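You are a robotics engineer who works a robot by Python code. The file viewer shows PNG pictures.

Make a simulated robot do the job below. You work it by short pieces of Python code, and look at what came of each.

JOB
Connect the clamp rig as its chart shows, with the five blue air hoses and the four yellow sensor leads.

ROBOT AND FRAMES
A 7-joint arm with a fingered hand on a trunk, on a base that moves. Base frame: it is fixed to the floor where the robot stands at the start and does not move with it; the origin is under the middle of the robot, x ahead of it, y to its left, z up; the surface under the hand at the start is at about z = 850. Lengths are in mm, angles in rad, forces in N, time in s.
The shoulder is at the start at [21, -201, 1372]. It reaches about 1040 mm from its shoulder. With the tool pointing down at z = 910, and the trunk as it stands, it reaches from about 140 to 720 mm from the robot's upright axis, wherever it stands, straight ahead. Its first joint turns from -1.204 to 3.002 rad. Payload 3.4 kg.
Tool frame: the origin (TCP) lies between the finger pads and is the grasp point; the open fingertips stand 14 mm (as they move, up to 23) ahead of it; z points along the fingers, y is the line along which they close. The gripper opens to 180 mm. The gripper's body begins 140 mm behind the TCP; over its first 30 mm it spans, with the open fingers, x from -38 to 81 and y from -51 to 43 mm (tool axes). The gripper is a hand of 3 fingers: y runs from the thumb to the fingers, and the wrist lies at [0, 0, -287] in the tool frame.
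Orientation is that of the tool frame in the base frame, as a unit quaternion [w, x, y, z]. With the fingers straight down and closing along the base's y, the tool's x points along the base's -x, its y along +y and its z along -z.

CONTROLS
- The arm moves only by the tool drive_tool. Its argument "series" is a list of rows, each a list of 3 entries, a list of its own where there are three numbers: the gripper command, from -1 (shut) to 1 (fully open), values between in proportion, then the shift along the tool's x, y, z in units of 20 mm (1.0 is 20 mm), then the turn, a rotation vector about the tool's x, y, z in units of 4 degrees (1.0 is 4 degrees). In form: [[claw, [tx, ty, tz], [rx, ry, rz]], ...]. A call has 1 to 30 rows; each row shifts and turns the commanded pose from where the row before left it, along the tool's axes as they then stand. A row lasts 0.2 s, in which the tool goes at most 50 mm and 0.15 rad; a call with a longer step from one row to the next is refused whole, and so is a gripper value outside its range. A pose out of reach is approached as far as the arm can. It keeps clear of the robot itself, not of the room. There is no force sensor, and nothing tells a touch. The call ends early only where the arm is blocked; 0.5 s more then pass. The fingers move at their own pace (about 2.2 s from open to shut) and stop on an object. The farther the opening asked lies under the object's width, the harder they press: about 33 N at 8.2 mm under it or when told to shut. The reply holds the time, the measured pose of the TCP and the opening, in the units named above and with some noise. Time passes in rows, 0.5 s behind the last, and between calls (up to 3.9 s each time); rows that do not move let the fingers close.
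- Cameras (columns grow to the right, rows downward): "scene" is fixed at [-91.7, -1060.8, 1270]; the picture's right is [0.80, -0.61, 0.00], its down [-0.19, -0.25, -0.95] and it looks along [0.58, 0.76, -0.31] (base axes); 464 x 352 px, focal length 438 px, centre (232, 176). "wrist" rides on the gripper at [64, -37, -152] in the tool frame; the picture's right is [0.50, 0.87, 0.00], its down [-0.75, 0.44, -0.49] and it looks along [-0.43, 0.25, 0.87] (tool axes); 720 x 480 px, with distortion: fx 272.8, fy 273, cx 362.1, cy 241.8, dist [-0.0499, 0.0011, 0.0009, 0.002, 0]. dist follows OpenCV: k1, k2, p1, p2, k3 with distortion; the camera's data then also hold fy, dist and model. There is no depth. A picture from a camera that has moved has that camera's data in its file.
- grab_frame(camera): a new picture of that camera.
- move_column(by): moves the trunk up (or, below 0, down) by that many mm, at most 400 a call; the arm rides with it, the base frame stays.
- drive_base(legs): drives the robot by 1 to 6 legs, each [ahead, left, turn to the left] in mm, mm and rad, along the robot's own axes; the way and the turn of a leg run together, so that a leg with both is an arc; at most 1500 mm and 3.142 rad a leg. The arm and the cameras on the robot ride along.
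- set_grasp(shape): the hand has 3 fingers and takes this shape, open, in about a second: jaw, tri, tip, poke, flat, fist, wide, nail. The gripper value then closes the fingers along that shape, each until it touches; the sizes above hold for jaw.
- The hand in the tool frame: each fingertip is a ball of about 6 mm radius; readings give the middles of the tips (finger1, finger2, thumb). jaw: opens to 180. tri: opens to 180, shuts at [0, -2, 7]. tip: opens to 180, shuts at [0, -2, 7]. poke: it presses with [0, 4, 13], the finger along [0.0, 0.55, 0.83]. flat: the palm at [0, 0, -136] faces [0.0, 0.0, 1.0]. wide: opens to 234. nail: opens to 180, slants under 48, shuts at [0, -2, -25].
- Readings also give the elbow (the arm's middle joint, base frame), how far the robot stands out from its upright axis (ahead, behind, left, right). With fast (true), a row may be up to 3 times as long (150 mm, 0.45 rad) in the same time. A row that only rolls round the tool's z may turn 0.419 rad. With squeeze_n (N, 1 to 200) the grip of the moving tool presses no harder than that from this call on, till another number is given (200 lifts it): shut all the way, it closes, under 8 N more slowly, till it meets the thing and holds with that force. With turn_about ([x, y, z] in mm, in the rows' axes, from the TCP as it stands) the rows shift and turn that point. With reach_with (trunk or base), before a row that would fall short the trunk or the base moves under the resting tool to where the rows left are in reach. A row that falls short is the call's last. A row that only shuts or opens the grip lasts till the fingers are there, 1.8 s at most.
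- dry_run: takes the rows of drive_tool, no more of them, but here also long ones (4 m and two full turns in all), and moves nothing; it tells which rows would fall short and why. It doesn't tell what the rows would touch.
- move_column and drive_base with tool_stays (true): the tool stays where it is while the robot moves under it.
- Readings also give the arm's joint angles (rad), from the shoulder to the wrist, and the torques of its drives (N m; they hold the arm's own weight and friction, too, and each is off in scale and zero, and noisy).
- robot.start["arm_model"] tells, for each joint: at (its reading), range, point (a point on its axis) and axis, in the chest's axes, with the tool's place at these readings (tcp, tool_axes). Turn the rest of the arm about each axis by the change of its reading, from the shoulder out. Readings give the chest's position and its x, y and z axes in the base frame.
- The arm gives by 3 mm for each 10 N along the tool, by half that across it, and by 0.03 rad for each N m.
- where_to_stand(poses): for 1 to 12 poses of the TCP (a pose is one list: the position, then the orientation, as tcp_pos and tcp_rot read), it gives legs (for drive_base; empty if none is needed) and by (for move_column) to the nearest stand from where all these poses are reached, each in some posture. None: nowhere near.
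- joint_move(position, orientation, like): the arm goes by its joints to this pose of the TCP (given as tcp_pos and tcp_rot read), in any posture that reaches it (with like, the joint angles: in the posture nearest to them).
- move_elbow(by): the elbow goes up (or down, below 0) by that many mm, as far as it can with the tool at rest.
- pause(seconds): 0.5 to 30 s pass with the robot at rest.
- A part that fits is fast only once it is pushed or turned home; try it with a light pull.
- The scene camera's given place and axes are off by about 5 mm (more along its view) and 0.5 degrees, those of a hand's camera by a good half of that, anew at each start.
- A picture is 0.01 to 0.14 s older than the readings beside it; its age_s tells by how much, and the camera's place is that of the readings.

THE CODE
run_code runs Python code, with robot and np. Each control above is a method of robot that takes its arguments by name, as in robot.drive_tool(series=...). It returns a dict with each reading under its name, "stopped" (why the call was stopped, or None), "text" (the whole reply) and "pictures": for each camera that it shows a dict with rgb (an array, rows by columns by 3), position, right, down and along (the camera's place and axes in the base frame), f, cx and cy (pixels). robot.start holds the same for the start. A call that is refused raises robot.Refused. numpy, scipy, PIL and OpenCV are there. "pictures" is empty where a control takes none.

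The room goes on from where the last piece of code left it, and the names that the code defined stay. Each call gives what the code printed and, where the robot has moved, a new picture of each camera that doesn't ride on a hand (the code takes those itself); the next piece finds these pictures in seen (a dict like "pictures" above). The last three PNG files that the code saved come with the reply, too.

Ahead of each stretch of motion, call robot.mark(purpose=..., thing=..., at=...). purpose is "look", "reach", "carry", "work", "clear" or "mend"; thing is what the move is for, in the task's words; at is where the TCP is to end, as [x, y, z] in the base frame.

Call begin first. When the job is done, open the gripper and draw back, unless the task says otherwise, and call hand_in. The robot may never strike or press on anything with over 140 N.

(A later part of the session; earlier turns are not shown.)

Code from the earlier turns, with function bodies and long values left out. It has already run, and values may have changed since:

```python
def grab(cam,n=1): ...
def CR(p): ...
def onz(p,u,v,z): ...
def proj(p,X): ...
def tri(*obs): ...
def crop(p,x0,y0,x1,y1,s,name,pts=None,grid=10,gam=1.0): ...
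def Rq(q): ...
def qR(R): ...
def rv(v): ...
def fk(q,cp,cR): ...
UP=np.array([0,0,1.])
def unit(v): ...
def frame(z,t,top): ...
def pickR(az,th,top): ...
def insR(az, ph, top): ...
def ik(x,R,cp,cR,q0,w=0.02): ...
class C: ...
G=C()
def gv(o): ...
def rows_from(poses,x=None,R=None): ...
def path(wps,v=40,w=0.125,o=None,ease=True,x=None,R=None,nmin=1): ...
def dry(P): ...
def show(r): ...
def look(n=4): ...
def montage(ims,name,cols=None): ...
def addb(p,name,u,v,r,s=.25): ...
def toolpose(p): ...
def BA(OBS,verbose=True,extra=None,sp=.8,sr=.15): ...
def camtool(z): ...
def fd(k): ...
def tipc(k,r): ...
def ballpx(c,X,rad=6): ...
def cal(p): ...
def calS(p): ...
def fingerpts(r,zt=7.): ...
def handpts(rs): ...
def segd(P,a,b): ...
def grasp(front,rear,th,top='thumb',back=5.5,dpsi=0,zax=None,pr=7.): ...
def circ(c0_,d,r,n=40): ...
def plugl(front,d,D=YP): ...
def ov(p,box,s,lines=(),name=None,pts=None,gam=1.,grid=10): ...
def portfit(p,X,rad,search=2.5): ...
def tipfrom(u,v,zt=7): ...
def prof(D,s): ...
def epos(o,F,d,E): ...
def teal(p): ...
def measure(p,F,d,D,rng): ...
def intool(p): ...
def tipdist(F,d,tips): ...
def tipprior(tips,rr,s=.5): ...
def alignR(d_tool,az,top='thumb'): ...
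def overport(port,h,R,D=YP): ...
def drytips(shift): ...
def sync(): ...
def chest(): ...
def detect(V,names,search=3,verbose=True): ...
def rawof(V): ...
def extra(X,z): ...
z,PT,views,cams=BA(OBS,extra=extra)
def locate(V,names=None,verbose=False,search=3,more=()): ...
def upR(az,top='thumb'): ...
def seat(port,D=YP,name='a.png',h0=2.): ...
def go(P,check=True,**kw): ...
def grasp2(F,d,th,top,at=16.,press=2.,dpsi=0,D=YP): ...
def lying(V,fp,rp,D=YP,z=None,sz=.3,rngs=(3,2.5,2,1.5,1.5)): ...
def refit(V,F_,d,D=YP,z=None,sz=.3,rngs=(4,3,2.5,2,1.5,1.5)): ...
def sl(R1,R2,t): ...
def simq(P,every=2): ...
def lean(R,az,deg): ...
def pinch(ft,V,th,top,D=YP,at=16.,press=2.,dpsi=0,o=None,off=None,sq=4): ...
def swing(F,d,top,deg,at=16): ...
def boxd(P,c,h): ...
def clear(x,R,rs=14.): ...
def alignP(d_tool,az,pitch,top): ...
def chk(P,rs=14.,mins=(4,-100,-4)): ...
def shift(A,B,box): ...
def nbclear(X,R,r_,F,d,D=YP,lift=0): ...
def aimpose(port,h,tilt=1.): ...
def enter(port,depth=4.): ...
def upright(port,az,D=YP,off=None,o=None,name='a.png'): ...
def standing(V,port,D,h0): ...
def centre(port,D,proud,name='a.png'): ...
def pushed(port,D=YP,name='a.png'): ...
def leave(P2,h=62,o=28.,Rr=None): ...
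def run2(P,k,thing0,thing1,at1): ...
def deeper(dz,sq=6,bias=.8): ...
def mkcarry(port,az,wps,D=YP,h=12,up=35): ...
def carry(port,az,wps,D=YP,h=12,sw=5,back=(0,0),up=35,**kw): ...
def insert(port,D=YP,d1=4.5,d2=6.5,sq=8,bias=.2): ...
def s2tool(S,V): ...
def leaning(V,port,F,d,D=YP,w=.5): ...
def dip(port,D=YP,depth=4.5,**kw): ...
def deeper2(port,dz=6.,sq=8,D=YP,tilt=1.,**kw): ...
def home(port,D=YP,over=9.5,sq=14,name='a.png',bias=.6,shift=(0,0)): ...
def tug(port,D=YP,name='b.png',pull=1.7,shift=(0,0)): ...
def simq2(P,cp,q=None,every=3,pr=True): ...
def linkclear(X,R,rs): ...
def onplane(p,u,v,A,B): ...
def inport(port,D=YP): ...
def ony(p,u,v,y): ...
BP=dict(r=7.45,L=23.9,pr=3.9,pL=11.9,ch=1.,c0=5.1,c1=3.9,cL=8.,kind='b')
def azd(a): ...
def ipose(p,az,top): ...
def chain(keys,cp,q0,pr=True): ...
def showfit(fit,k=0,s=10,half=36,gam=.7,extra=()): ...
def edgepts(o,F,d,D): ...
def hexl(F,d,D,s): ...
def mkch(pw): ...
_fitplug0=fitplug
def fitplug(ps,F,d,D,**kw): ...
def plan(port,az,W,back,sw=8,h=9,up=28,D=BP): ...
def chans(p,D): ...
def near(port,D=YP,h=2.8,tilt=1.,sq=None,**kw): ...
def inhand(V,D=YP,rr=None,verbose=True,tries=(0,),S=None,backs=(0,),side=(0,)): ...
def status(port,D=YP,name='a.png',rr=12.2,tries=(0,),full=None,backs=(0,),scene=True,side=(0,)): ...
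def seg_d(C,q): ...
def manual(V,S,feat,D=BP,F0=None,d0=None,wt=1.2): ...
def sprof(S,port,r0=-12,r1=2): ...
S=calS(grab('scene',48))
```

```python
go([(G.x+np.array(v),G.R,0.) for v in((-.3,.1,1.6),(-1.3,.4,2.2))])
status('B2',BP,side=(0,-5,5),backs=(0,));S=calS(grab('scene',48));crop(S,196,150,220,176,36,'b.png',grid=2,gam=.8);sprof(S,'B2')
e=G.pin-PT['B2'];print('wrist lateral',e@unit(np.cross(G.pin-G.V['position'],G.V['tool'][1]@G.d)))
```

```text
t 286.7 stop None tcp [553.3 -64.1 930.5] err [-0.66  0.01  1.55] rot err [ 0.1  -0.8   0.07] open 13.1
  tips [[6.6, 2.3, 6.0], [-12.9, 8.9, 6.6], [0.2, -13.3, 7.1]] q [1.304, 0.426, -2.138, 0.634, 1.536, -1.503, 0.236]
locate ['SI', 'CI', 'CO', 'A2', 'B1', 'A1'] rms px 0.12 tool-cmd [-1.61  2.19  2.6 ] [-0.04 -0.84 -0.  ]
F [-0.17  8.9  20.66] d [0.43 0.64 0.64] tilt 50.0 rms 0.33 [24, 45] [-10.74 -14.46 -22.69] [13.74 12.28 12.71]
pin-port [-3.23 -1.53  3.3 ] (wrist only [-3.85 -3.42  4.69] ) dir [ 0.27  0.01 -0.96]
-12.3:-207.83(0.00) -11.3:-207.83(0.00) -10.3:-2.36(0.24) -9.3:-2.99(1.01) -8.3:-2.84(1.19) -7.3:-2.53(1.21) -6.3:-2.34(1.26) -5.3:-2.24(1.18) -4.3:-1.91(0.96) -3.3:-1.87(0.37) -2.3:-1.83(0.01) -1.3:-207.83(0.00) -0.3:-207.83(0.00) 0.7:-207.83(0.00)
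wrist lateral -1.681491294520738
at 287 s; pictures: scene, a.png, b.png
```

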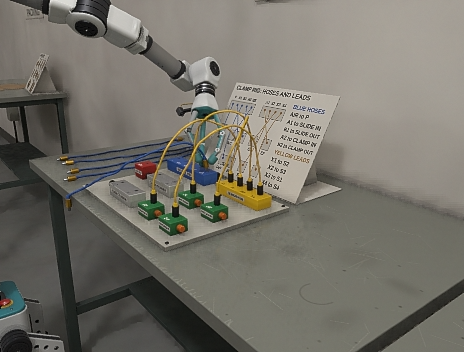

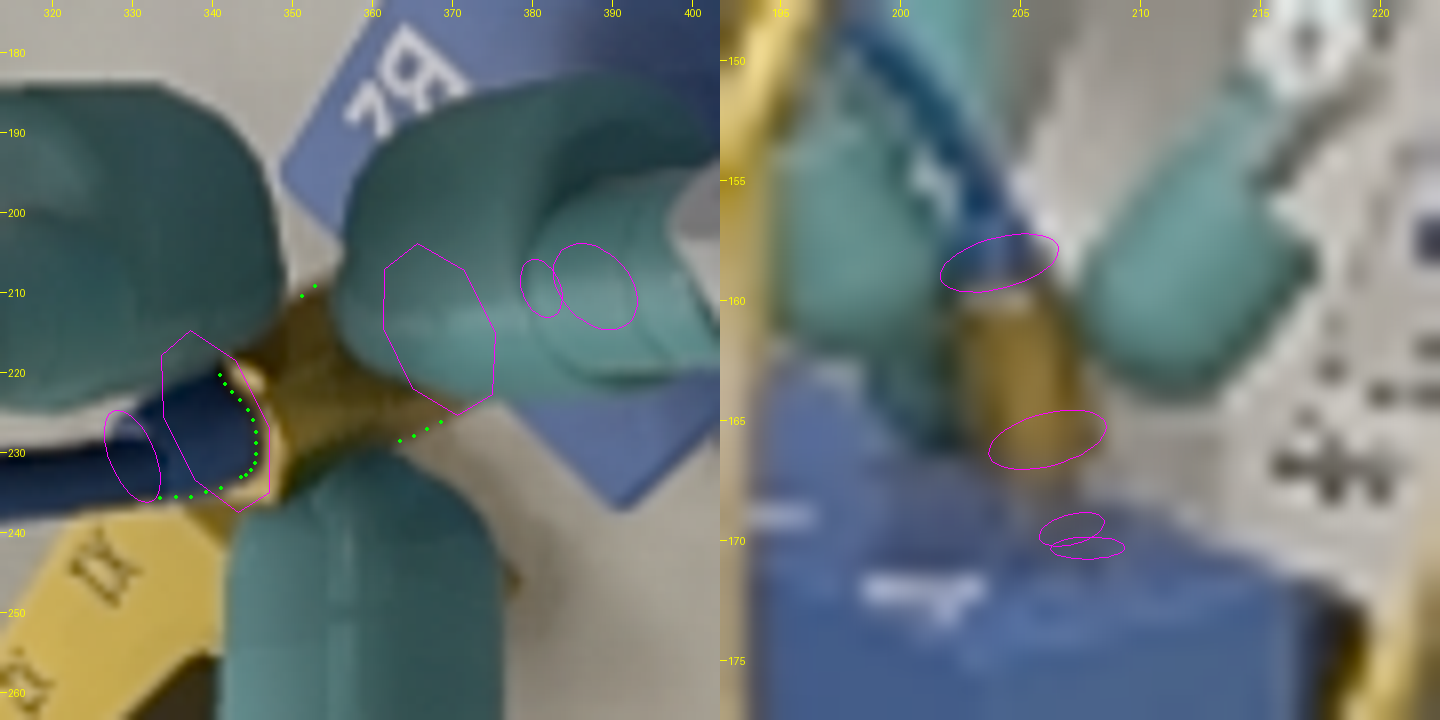

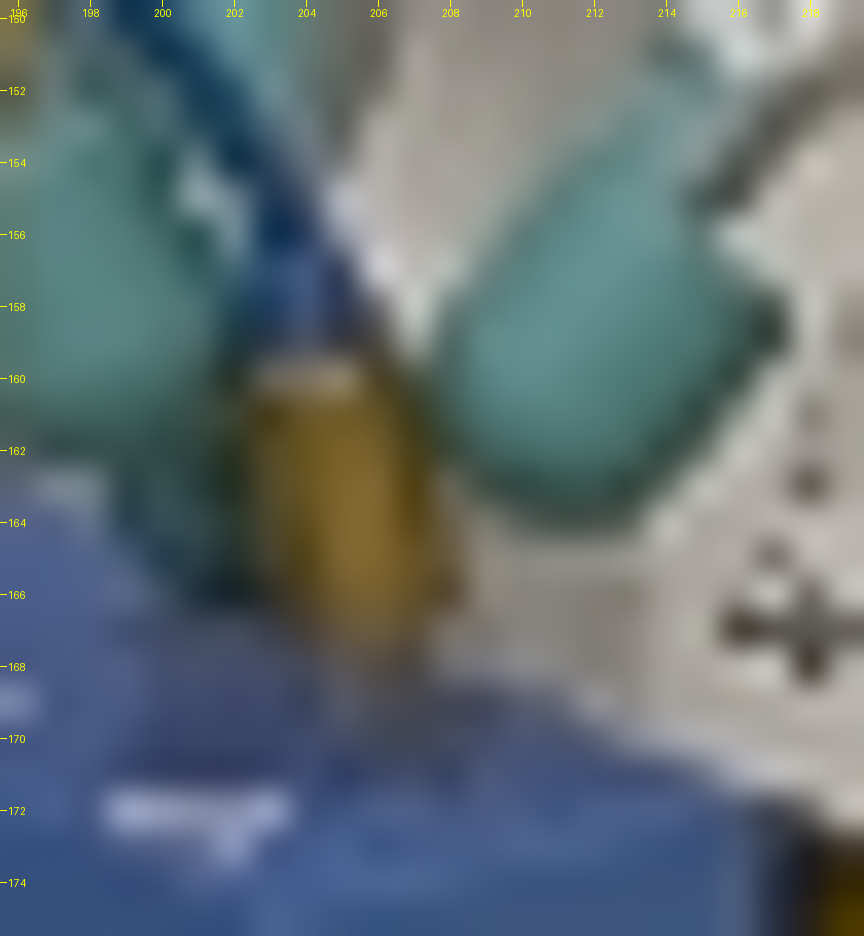

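```python
def look2(port,D=BP,**kw):
    status(port,D,**kw);S=calS(grab('scene',48));u=proj(S,PT[port])[0].round();crop(S,int(u[0]-12),int(u[1]-20),int(u[0]+12),int(u[1]+6),30,'b.png',grid=2,gam=.8);sprof(S,port,-10,-1)
go([(G.x+np.array(v),G.R,0.) for v in((.8,0,-.6),(1.3,0,-1.8))]);look2('B2')
```

```text
t 287.5 stop None tcp [553.4 -63.9 929.4] err [-1.86  0.21  2.25] rot err [ 0.07 -0.84 -0.08] open 13.1
  tips [[6.6, 2.3, 6.0], [-12.9, 8.9, 6.6], [0.2, -13.3, 7.1]] q [1.288, 0.403, -2.133, 0.581, 1.541, -1.501, 0.211]
locate ['SI', 'CI', 'CO', 'A2', 'B1', 'A1'] rms px 0.18 tool-cmd [-1.46  1.92  2.31] [-0.03 -0.83 -0.05]
F [-1.61  8.28 21.6 ] d [0.39 0.62 0.68] tilt 47.0 rms 0.43 [27, 55] [-11.12 -14.27 -22.51] [14.93 12.22 13.13]
pin-port [-2.76 -4.08  1.34] (wrist only [-2.94 -3.85  2.96] ) dir [ 0.25 -0.03 -0.97]
-10.3:-1.19(0.08) -9.3:-2.29(0.69) -8.3:-2.62(1.15) -7.3:-2.41(1.34) -6.3:-2.08(1.33) -5.3:-1.95(1.22) -4.3:-1.64(1.17) -3.3:-1.53(0.67) -2.3:-1.32(0.12)
at 288 s; pictures: scene, a.png, b.png
```

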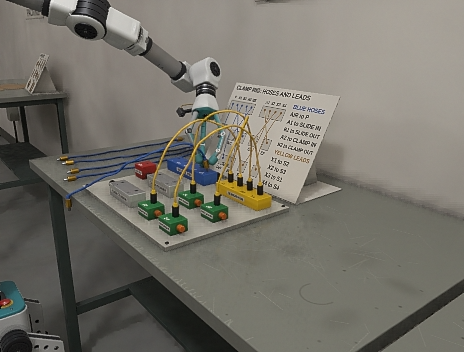

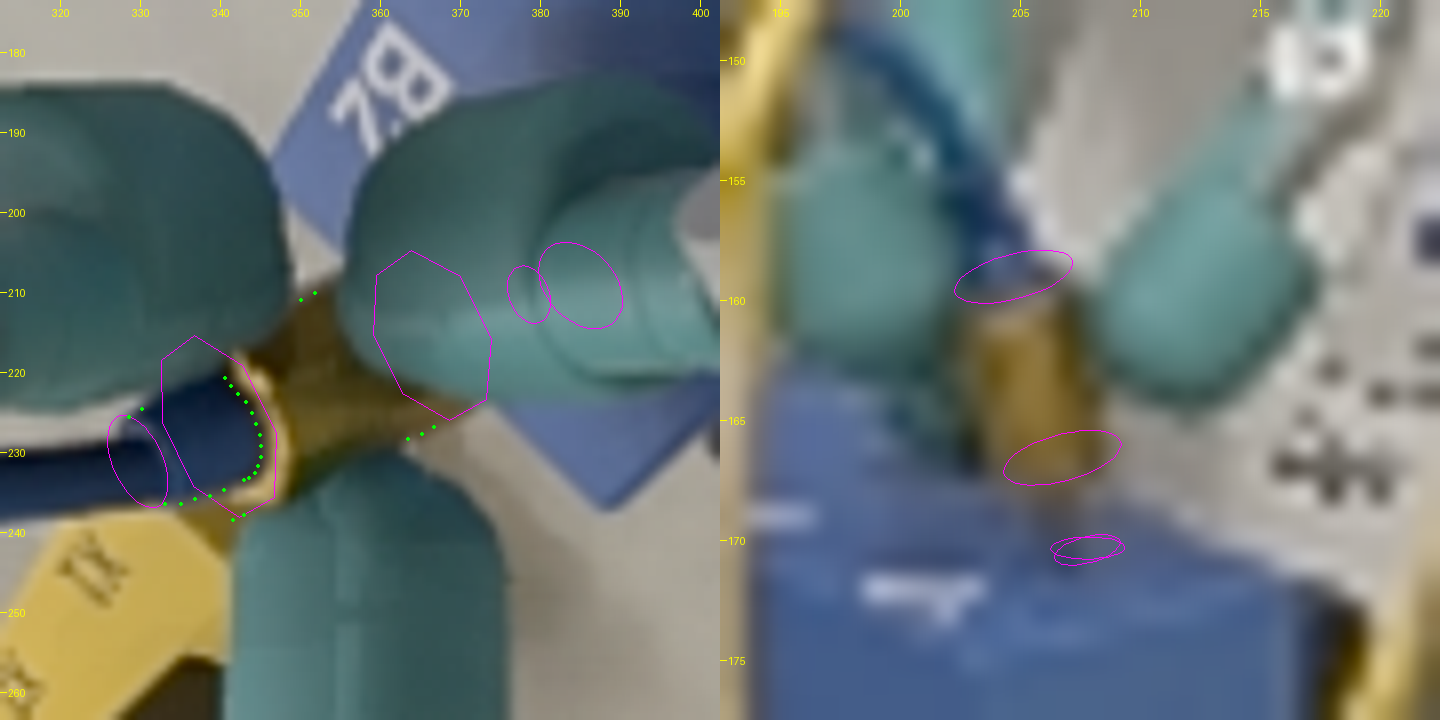

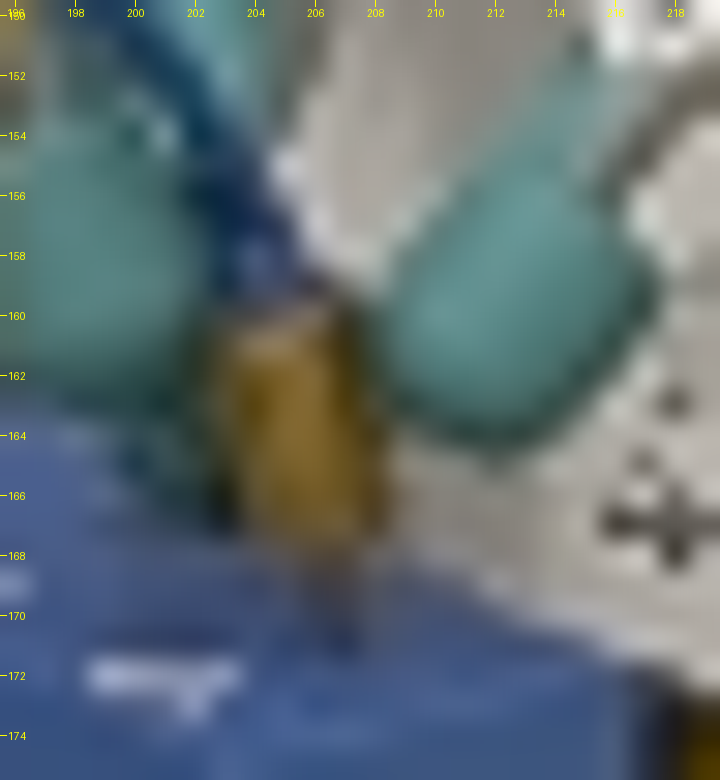

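```python
go([(G.x+np.array(v),G.R,0.) for v in((1.0,-.2,0),(1.4,-.2,-1.6),(1.8,-.2,-3.4))]);look2('B2',backs=(0,1.5))
```

```text
t 288.7 stop None tcp [556.7 -62.2 925.3] err [-0.36  2.11  1.55] rot err [ 0.07 -0.84 -0.08] open 15.1
  tips [[5.0, 2.4, 5.2], [-12.6, 7.7, 7.1], [0.2, -13.3, 7.1]] q [1.253, 0.351, -2.124, 0.461, 1.548, -1.497, 0.152]
locate ['SI', 'CI', 'A2', 'B1', 'A1'] rms px 0.26 tool-cmd [-0.62  2.95  2.82] [-0.1  -0.83 -0.05]
F [-1.77  6.55 20.53] d [0.36 0.58 0.73] tilt 43.1 rms 0.37 [20, 60] [-11.19 -13.   -20.66] [13.14 11.4  12.29]
pin-port [-1.82 -3.45 -0.02] (wrist only [-1.25 -3.9   0.09] ) dir [ 0.2  -0.09 -0.98]
-10.3:-1.11(0.18) -9.3:-2.10(0.82) -8.3:-2.30(1.08) -7.3:-2.14(1.23) -6.3:-1.87(1.21) -5.3:-1.65(1.07) -4.3:-1.49(1.10) -3.3:-1.13(0.49) -2.3:-0.83(0.02)
at 289 s; pictures: scene, a.png, b.png
```

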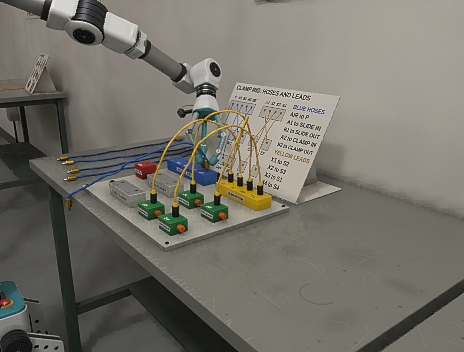

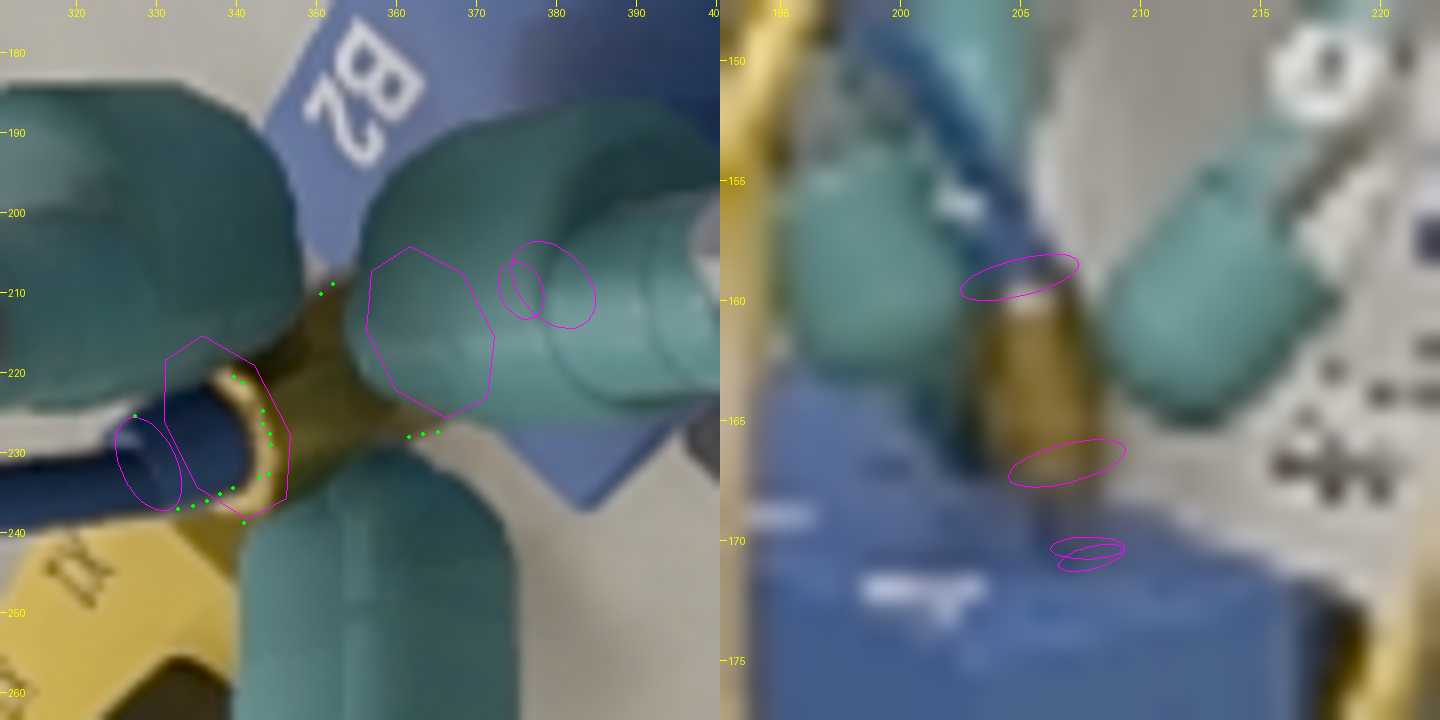

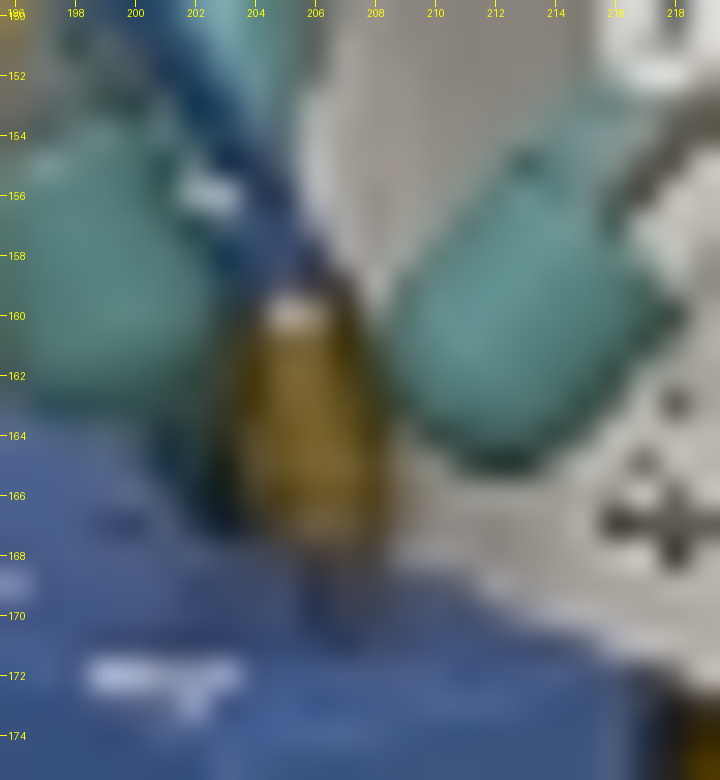

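```python
G.F=G.F-G.d*1.5
go([(G.x+np.array(v),G.R,0.) for v in((0,0,2.2),(.8,2.2,3.2),(1.4,3.8,3.2))]);look2('B2',backs=(0,1.5,-1.5),side=(0,-4,4))
```

```text
t 289.7 stop None tcp [556.3 -60.9 927.7] err [-2.16 -0.39  0.75] rot err [ 0.07 -0.84 -0.08] open 14.1
  tips [[5.2, 1.8, 6.1], [-11.9, 9.0, 6.7], [0.2, -13.3, 7.1]] q [1.264, 0.361, -2.122, 0.492, 1.545, -1.503, 0.169]
locate ['SI', 'CI', 'A2', 'B1', 'A1'] rms px 0.17 tool-cmd [-0.75  1.44  0.99] [-0.02 -0.8   0.01]
F [-1.34  6.49 19.98] d [0.43 0.57 0.71] tilt 45.1 rms 0.38 [27, 50] [ -9.67 -12.44 -19.66] [12.8  11.81 13.18]
pin-port [-0.68  0.4   1.49] (wrist only [-0.97 -1.92  2.27] ) dir [ 0.18 -0.01 -0.98]
-10.3:-1.64(0.34) -9.3:-2.25(1.02) -8.3:-2.21(1.29) -7.3:-1.90(1.33) -6.3:-1.75(1.28) -5.3:-1.45(1.19) -4.3:-1.22(0.99) -3.3:-1.06(0.31) -2.3:-207.83(0.00)
at 290 s; pictures: scene, a.png, b.png
```

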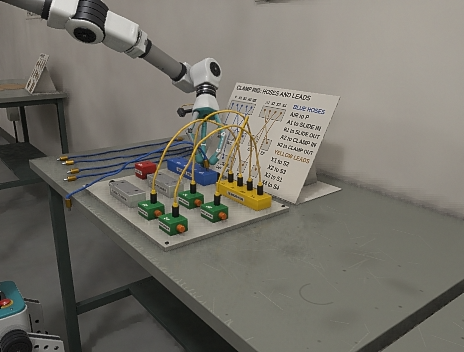

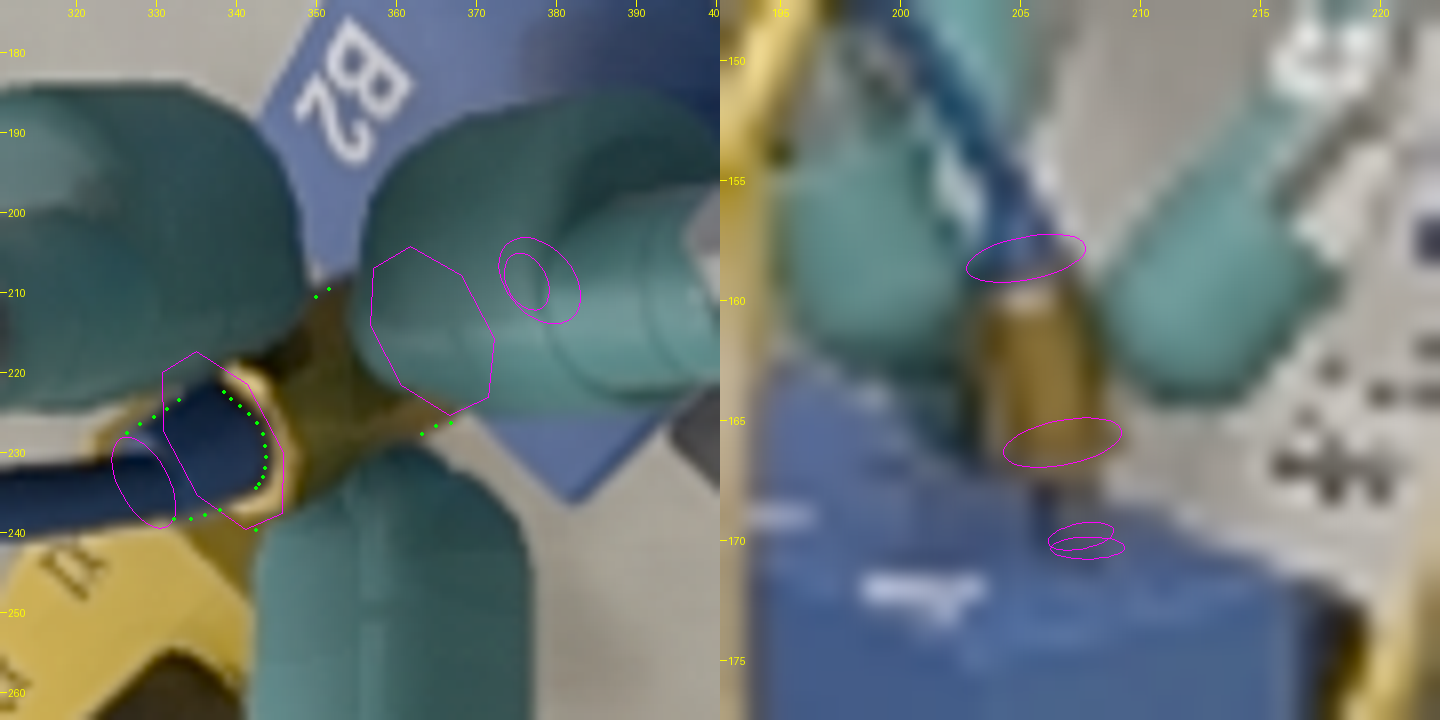

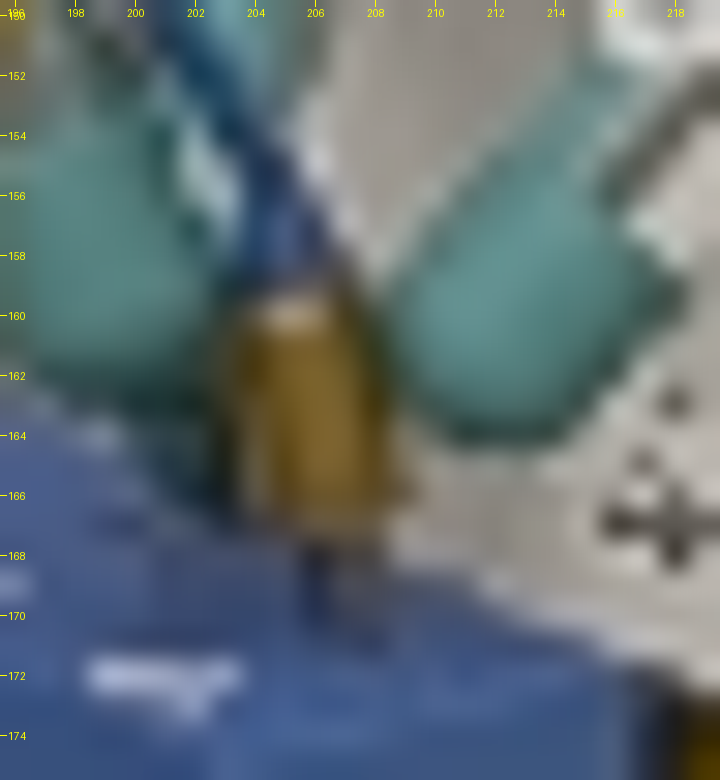

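```python
go([(G.x+np.array(v),G.R,0.) for v in((.3,.5,-.8),(.3,.4,-2.6),(.6,.3,-4.6))]);look2('B2',backs=(0,1.5,3),side=(0,-4,4))
```

```text
t 290.8 stop None tcp [558.7 -58.  923.2] err [-0.36  2.21  0.85] rot err [ 0.07 -0.84 -0.08] open 13.8
  tips [[4.0, 2.1, 4.2], [-13.8, 8.4, 8.0], [0.2, -13.3, 7.1]] q [1.225, 0.302, -2.124, 0.36, 1.56, -1.496, 0.105]
locate ['SI', 'CI', 'CO', 'A2', 'B1', 'A1'] rms px 0.16 tool-cmd [-0.87  2.48  2.36] [-0.14 -0.81 -0.03]
F [-2.84  6.13 20.83] d [0.39 0.61 0.69] tilt 46.2 rms 0.38 [24, 64] [-11.31 -11.76 -20.15] [14.55 12.32 13.02]
pin-port [ 0.02 -0.35 -1.37] (wrist only [-0.02 -0.58  0.54] ) dir [ 0.23 -0.04 -0.97]
-10.3:-0.83(0.04) -9.3:-1.70(0.48) -8.3:-2.47(1.03) -7.3:-2.37(1.26) -6.3:-2.13(1.24) -5.3:-2.00(1.23) -4.3:-1.56(1.11) -3.3:-1.42(0.84) -2.3:-1.04(0.15)
at 291 s; pictures: scene, a.png, b.png
```

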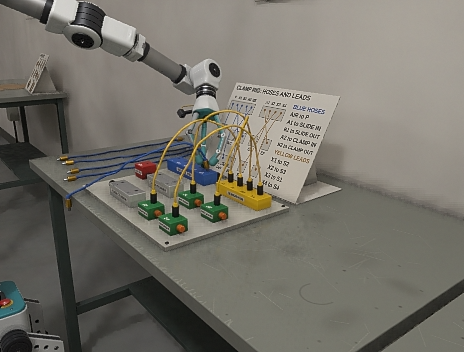

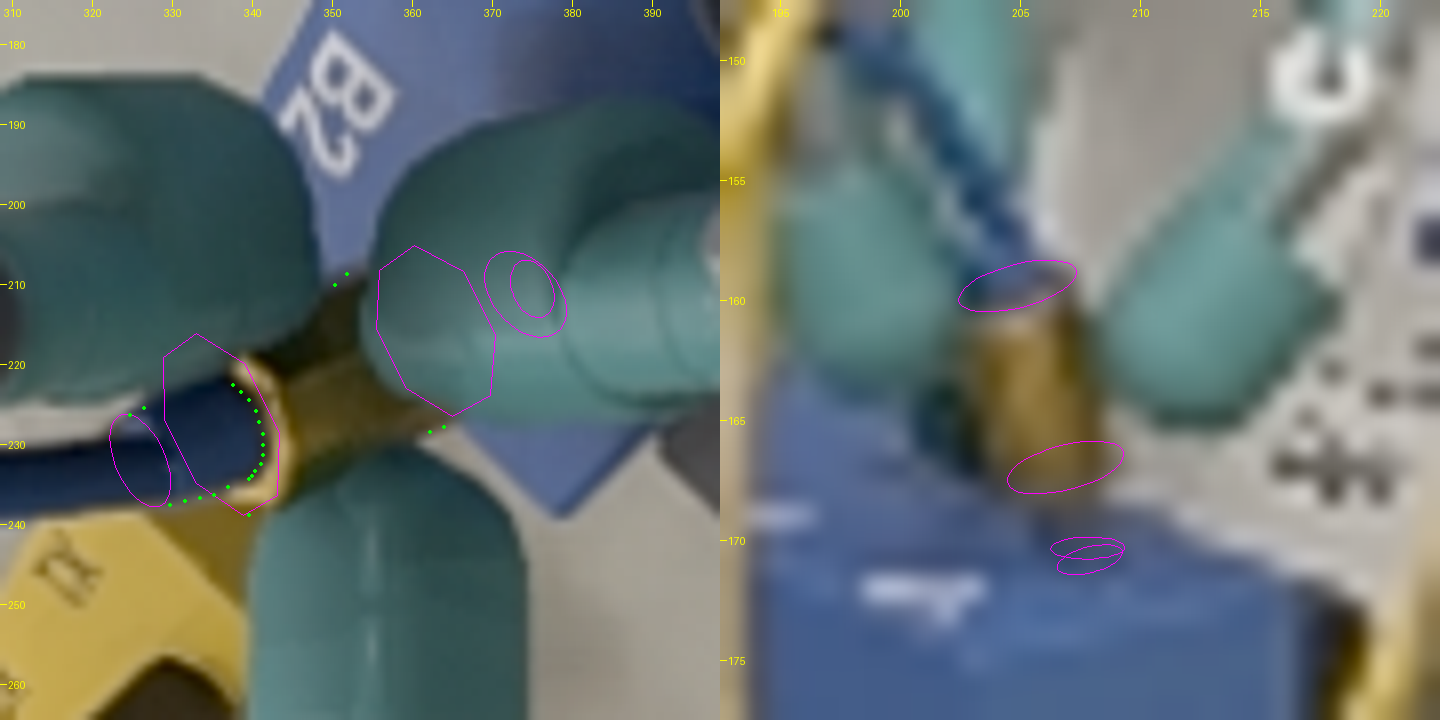

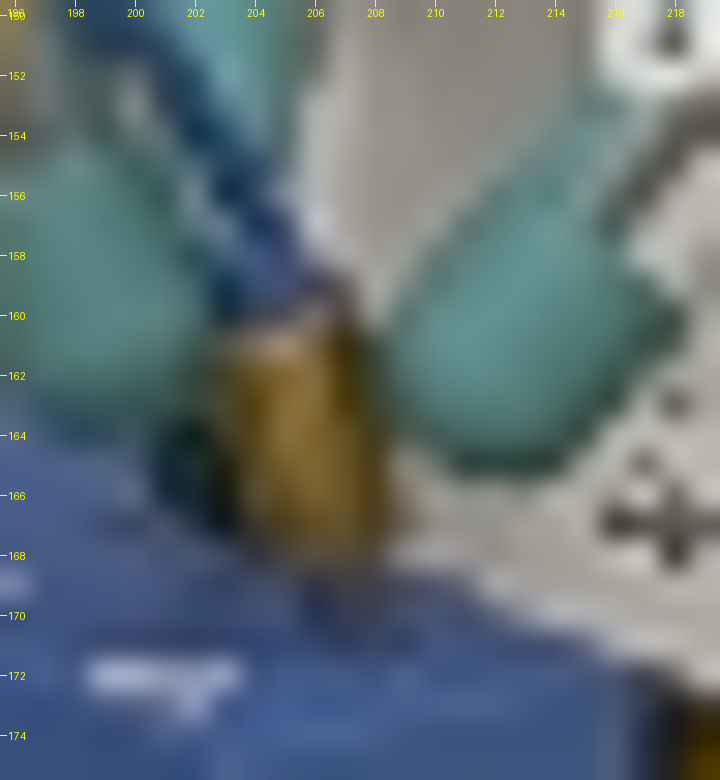

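```python
Rz=rv(UP*np.radians(6));c=PT['B2']+UP*25
X1=c+Rz@(G.x-c)
go([(G.x+(X1-G.x)*.5+np.array((1.6,-.6,-.2)),sl(G.R,Rz@G.R,.5),0.),(X1+np.array((3.4,-1.2,-.4)),Rz@G.R,0.)]);look2('B2',backs=(0,1.5,-1.5),side=(0,-5,5))
```

```text
t 292.8 stop None tcp [560.3 -59.7 924.7] err [-1.02  1.81  2.75] rot err [ 0.37 -0.83 -0.09] open 0.0
  tips [[4.7, 2.1, 7.7], [-5.4, 2.9, 7.1], [-0.5, -5.9, 6.9]] q [1.288, 0.466, -2.068, 0.73, 1.414, -1.484, 0.227]
locate ['CI', 'A2', 'B1', 'A1'] rms px 0.08 tool-cmd [-0.93  2.24  2.02] [ 0.28 -0.74 -0.11]
F [ 2.94  4.71 21.86] d [0.68 0.64 0.35] tilt 69.2 rms 0.19 [3, 30] [ -5.48 -12.08 -14.43] [13.43 12.03 11.84]
pin-port [ 1.12  7.96 -3.8 ] (wrist only [ 2.9   4.64 -2.78] ) dir [ 0.29  0.42 -0.86]
-10.3:-207.83(0.00) -9.3:-207.83(0.00) -8.3:-207.83(0.00) -7.3:-207.83(0.00) -6.3:-207.83(0.00) -5.3:-207.83(0.00) -4.3:-207.83(0.00) -3.3:-207.83(0.00) -2.3:-207.83(0.00)
at 300 s; pictures: scene, a.png, b.png
```

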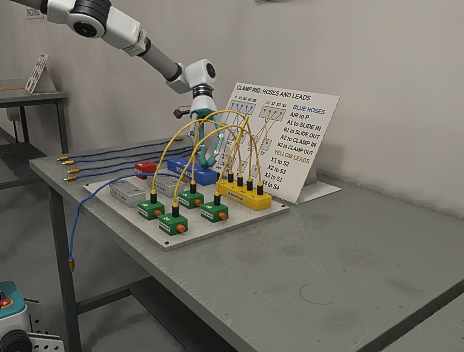

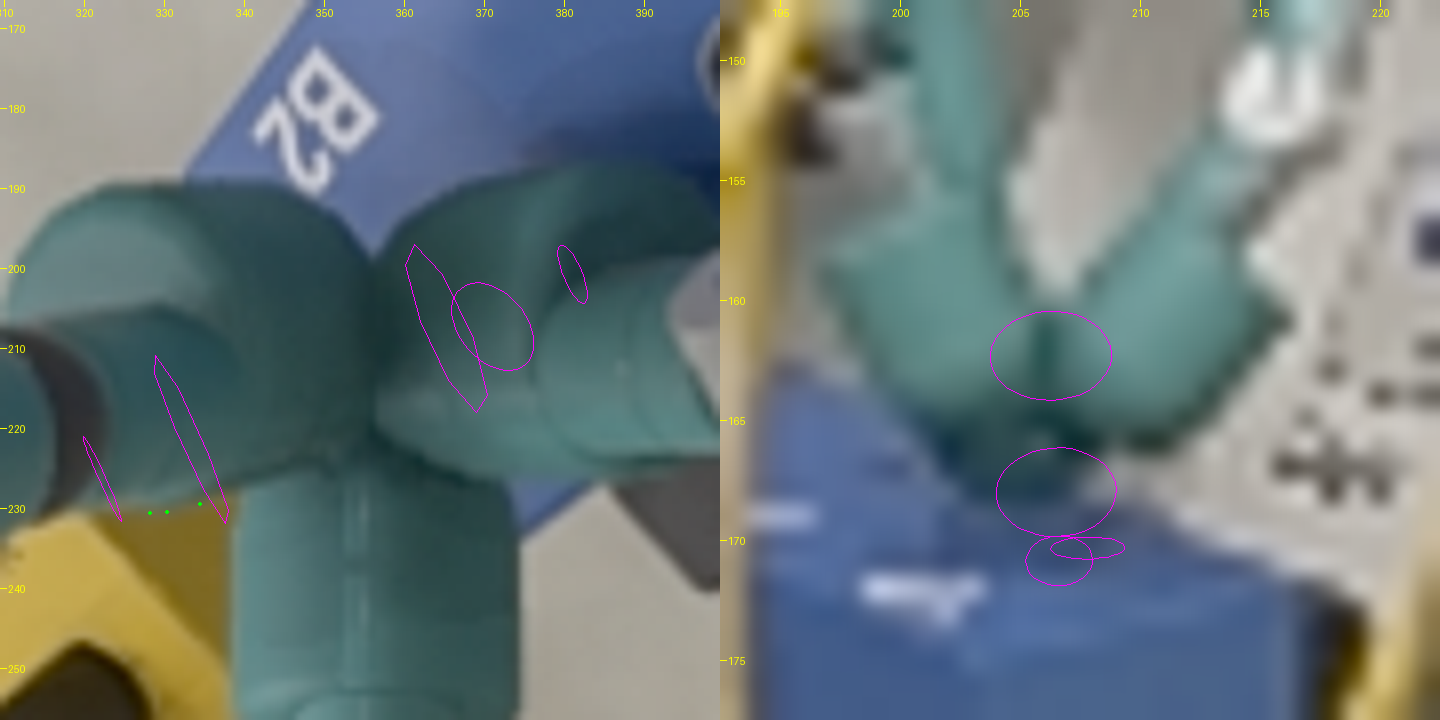

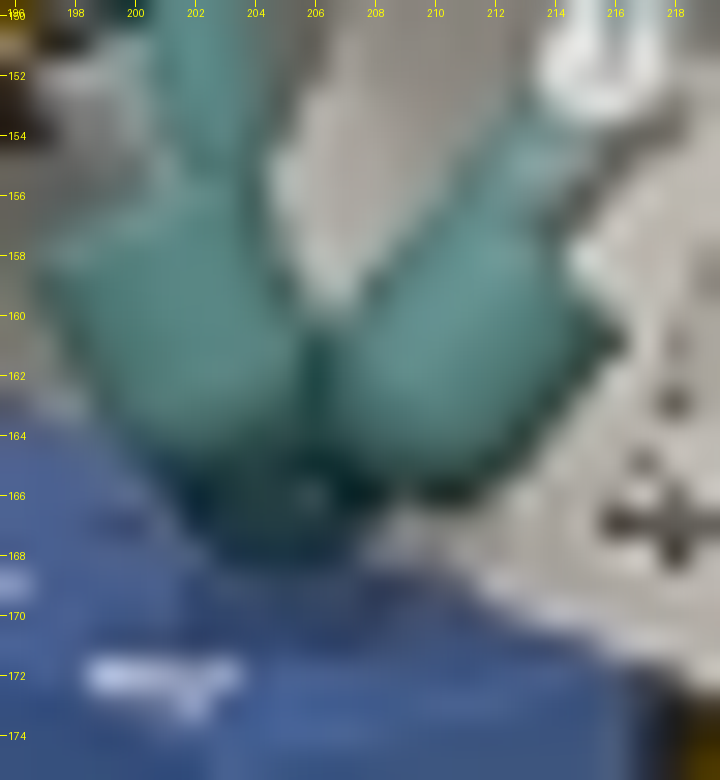

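```python
S=calS(grab('scene',32));crop(S,50,135,230,285,7,'a.png',grid=10)
V=locate(cal(look(8)));crop(V,0,0,720,480,2,'b.png',grid=50)
```

```text
locate ['CI', 'A2', 'B1', 'A1'] rms px 0.09 tool-cmd [-0.9   2.22  2.02] [ 0.28 -0.74 -0.09]
at 300 s; pictures: a.png, b.png
```

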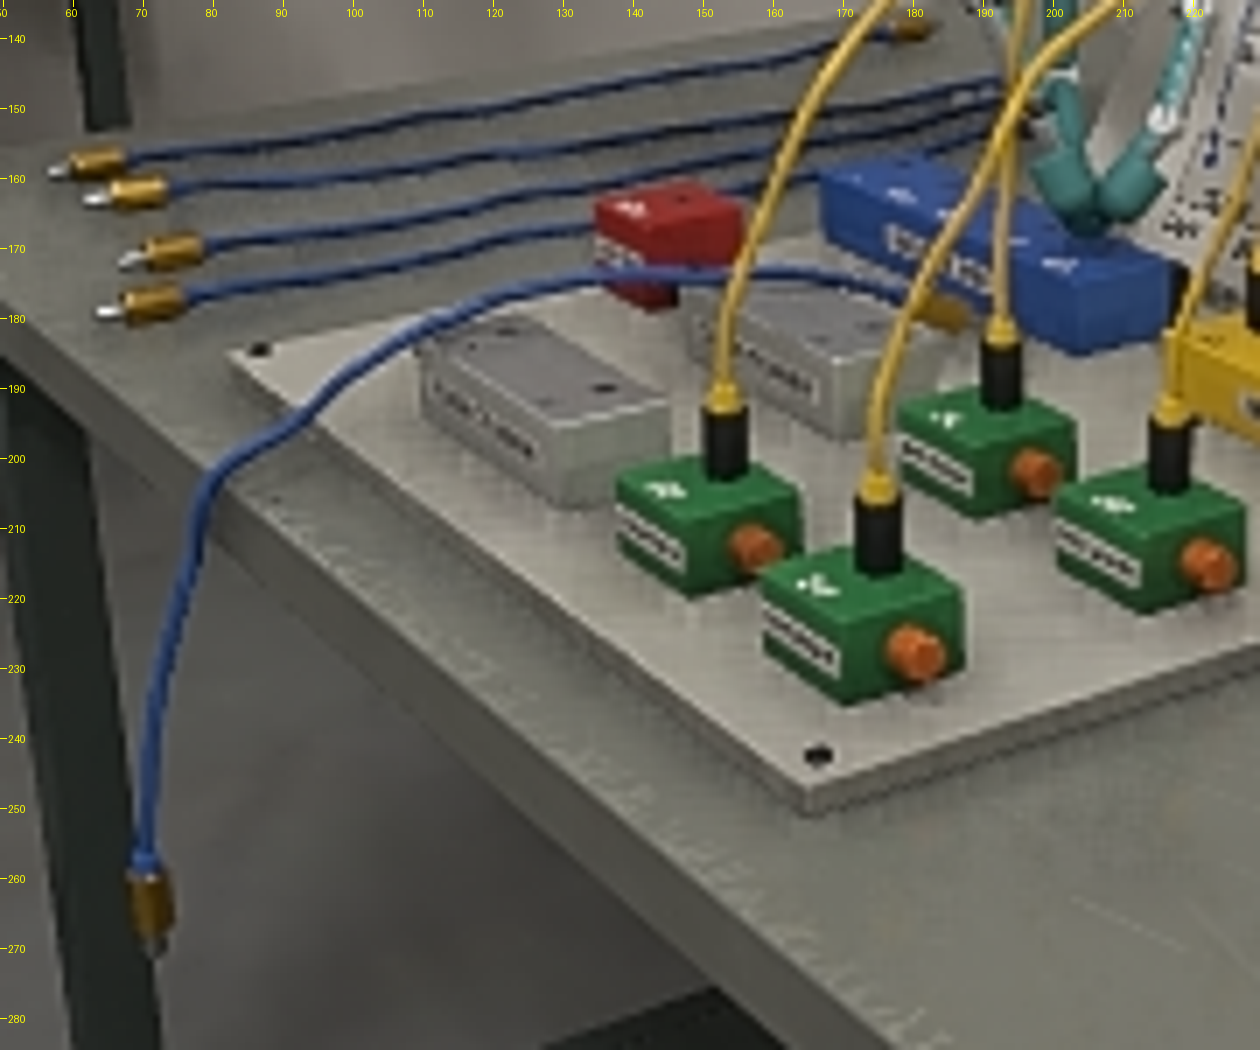

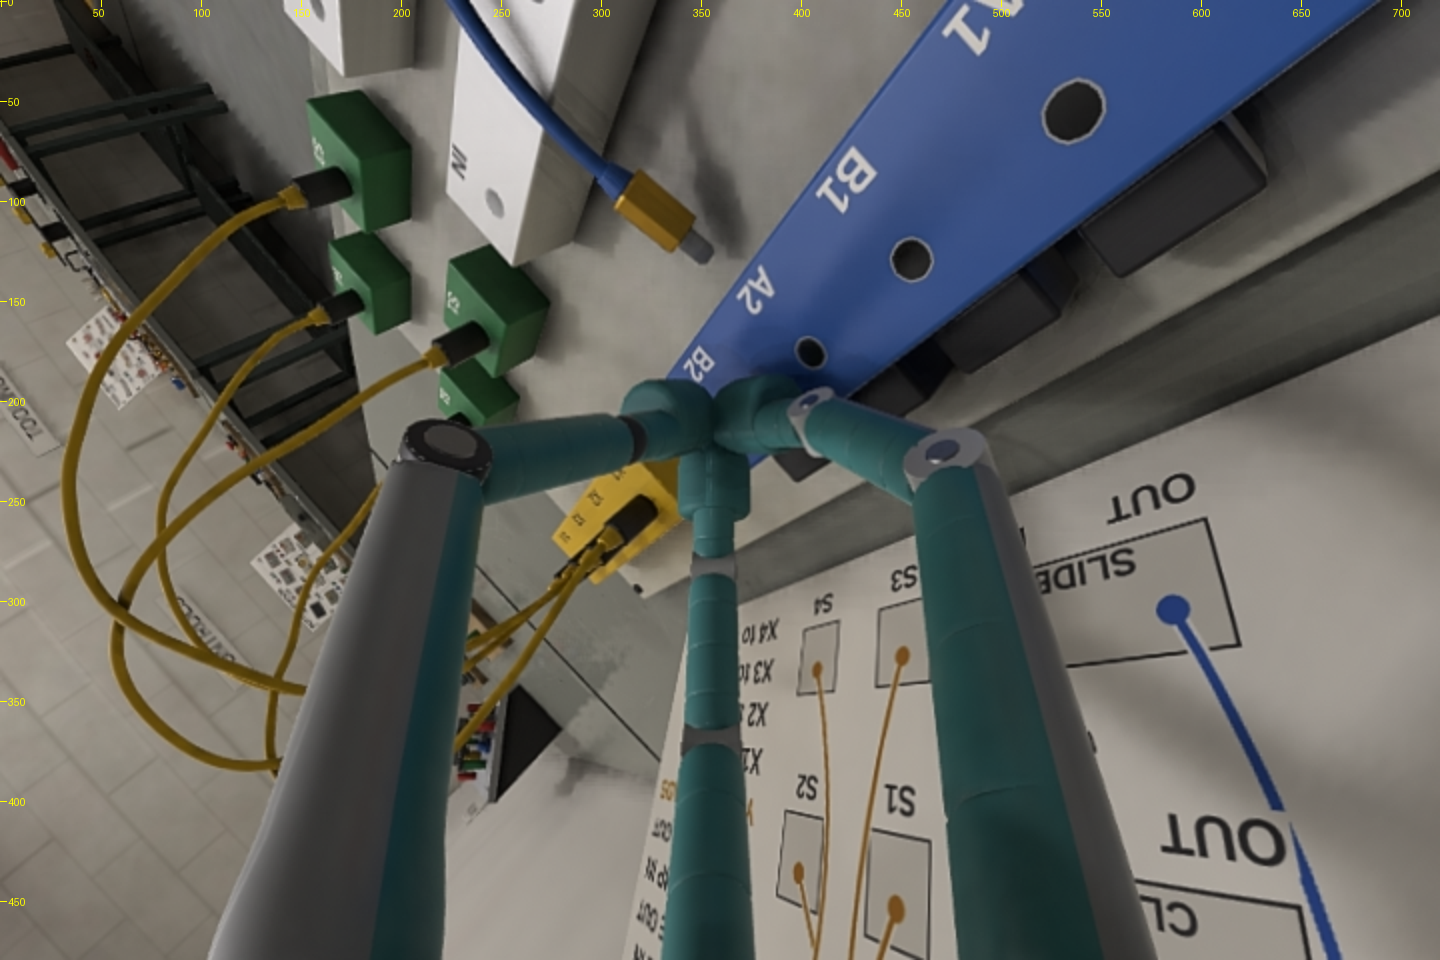

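```python
Fr,e1=tri((V,340.5,116),(S,187.3,180.3));Rr,e2=tri((V,315,94),(S,180,178))
print(Fr,e1,Rr,e2,np.linalg.norm(Fr-Rr))
d=unit(Fr-Rr);F_=(Fr+Rr)/2+d*BP['L']/2
best=None
for ph in(0,.2,.39,-.2):
    f=_fitplug0([V,S],F_,d,dict(BP,ref=UP,phi=ph),rngs=(3,2.5,2,1.5,1.5),free=('phi',))
    print(f['F'],f['d'],f['D']['phi'],f['rms'],f['n'],f['sd'])
    if best is None or f['rms']<best['rms']:best=f
fp=best;montage([showfit(fp,0,s=8,half=45),showfit(fp,1,s=24,half=15)],'a.png')
print('cyl corners',onz(V,257,133,897),onz(V,222,95,897),onz(V,298,0,897),onz(V,286,121,863),'manifold',onz(V,333,188,897),onz(V,472,0,897))
print('hanging',ony(S,71,263,30),ony(S,71,263,60),'edge',onz(S,80.5,201.5,854))
for uv in[(300,82),(270,58),(240,20),(227,0)]:print(onz(V,*uv,900))
```

```text
[498.17 -57.44 875.49] [0.77 0.77] [478.45 -52.93 885.09] [0.05 0.05] 22.388284143264862
[498.6  -56.05 877.18] [ 0.89 -0.15 -0.43] 0.1849094847004722 0.40144828331271115 [107, 89] [0.13 0.18 0.19 0.   0.01 0.03]
[498.61 -56.05 877.18] [ 0.89 -0.15 -0.43] 0.1858264194156831 0.401166954465074 [107, 89] [0.13 0.18 0.19 0.   0.01 0.03]
[498.53 -56.23 877.07] [ 0.89 -0.15 -0.44] 0.6897101883005824 0.3799931498836932 [107, 89] [0.13 0.17 0.18 0.   0.01 0.03]
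[498.53 -56.23 877.07] [ 0.89 -0.15 -0.44] -0.09621418083328155 0.379465343538292 [107, 89] [0.13 0.17 0.18 0.   0.01 0.03]
cyl corners [ 451.19 -117.42  897.  ] [ 407.1  -119.56  897.  ] [454.41  -8.98 897.  ] [ 449.97 -119.81  863.  ] manifold [529.83 -89.19 897.  ] [526.51  45.13 897.  ]
hanging [181.27  30.   681.01] [188.85  60.   664.88] edge [220.44  14.99 854.  ]
[474.76 -42.26 900.  ]
[448.98 -47.87 900.  ]
[419.69 -45.72 900.  ]
[406.55 -42.81 900.  ]
at 300 s; pictures: a.png
```

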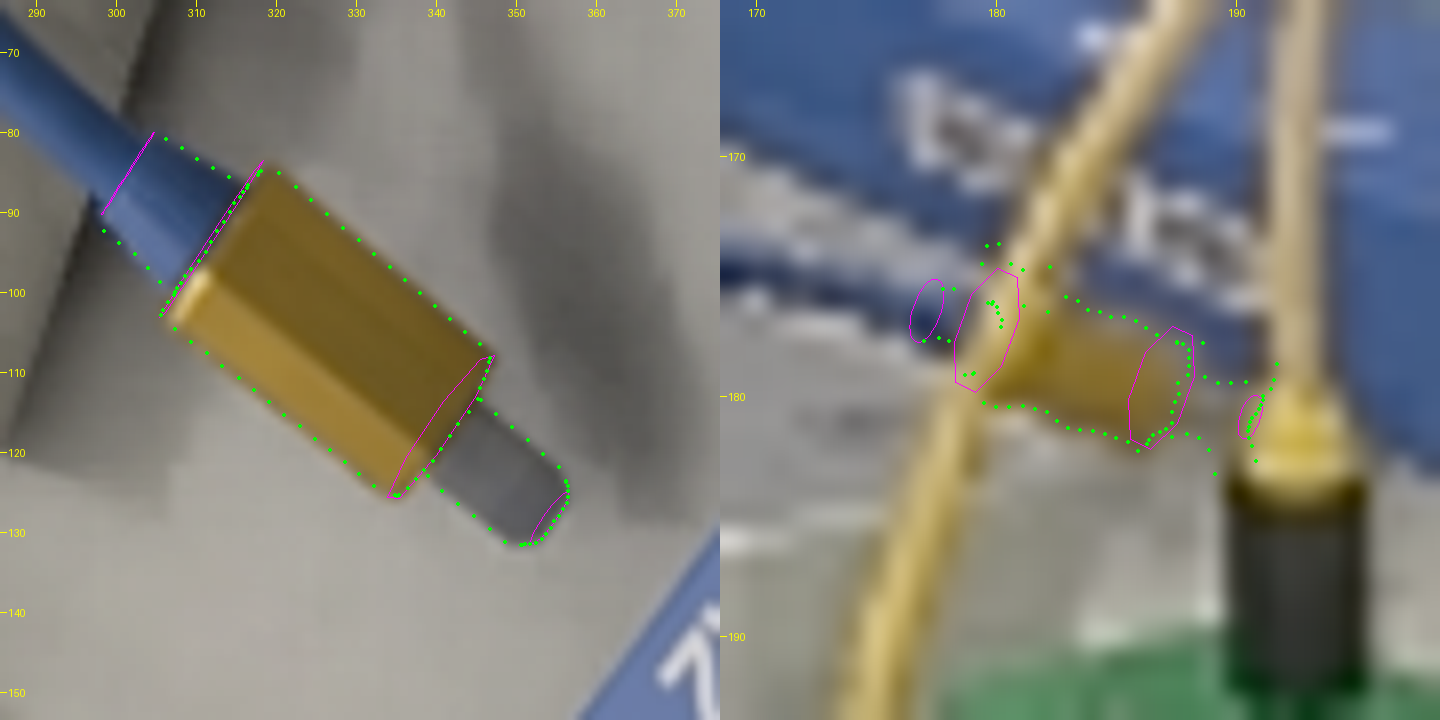

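```python
print(fingerpts(20),fingerpts(13))
BOX=[(np.array([429.5,-59.5,880]),np.array([24.5,60.5,17])),(np.array([559,10,880]),np.array([31,102,17])),(np.array([319.5,-61,880]),np.array([24.5,60.5,17])),(np.array([440,-115,857]),np.array([185,235,6]))]
def rigclear(X,R,rs):
    H=handpts(rs);Pw=H[:,:3]@R.T+X;return np.array([(boxd(Pw,c,h)-H[:,3]).min() for c,h in BOX]).round(1)
def airgrasp(F,d,al,top,up=UP,at=15.):
    """tool pose for a centred grip of a free plug; the tool axis is al degrees off the plug's, the top finger on the 'up' side"""
    d=unit(d);u=unit(up-d*(up@d));a=np.radians(al);z=d*np.cos(a)-u*np.sin(a);R=frame(z,u,top)
    return np.array(F)-d*at-R@np.array([0,0,7.]),R
for al in(10,15,20,25,30,35):
    X,R=airgrasp(fp['F'],fp['d'],al,'f1');print(al,X,rigclear(X,R,20),rigclear(X,R,12.5),np.degrees(np.arcsin(-R[2,2])).round())
```

```text
[[  32.   -139.  ]
 [  59.61  -71.42]
 [  45.76  -21.62]
 [  20.      7.  ]] [[  32.   -139.  ]
 [  55.65  -69.94]
 [  39.67  -20.77]
 [  13.      7.  ]]
10 [479.61 -53.06 887.69] [-20.5  26.3  37.4   6.1] [-18.4  30.5  39.    9.1] 36.0
15 [479.98 -53.12 888.17] [-19.   24.9  45.4   6.6] [-15.2  29.6  47.4   9.5] 41.0
20 [480.4  -53.19 888.62] [-16.2  23.6  52.5   7.2] [-14.2  28.8  55.    9.8] 46.0
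25 [480.85 -53.27 889.02] [-13.7  22.3  58.7   7.9] [-11.6  27.5  61.7  10.2] 51.0
30 [481.33 -53.35 889.39] [-12.   20.8  65.    8.6] [-9.6 25.8 67.8 10.7] 56.0
35 [481.84 -53.44 889.71] [-9.6 18.9 71.6  9.3] [-7.5 23.8 74.3 11.1] 61.0
at 300 s; pictures: none, as the robot has not moved
```

```python
HF=np.array([186,42,661.]);Hd=-UP.copy()
Xg,Rg=airgrasp(HF,Hd,22,'thumb',up=azd(180),at=16);R0=G.R.copy();print(Xg,Rg[:,2])
robot.mark(purpose='mend',thing='first blue air hose, hanging plug',at=Xg.tolist())
P=path([(G.x+[-6,6,45],R0),(np.array([440,80,1030.]),sl(R0,Rg,.5)),(np.array([250,175,1020.]),Rg)],v=44,w=.135,o=40.)
if chk(P,26):
    simq(P,4);go(P)
    r=robot.drive_base(legs=[[0,-125,0]]);print(r['stopped'],r['robot x, y, heading'],r['tcp_pos']);G.last=r;G.x,G.R,_=sync()
    V=cal(look(6));crop(V,0,0,720,480,2,'b.png',grid=50)
```

```text
[183.38  42.   683.49] [ 0.37 -0.   -0.93]
rows 12 min clearance chart/rig/table [75.5  19.92 66.42] [0 0 0]
would fall short: row 10, 11, 12 (row 10: joint 4, 6 at its end (1 is at the shoulder); short by 32.0 mm and 0.07 rad; the last pose is in reach with the trunk moved by -350.0 mm; with reach_with the robot looks for a place from which the rows are in reach)
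at 300 s; pictures: scene
```

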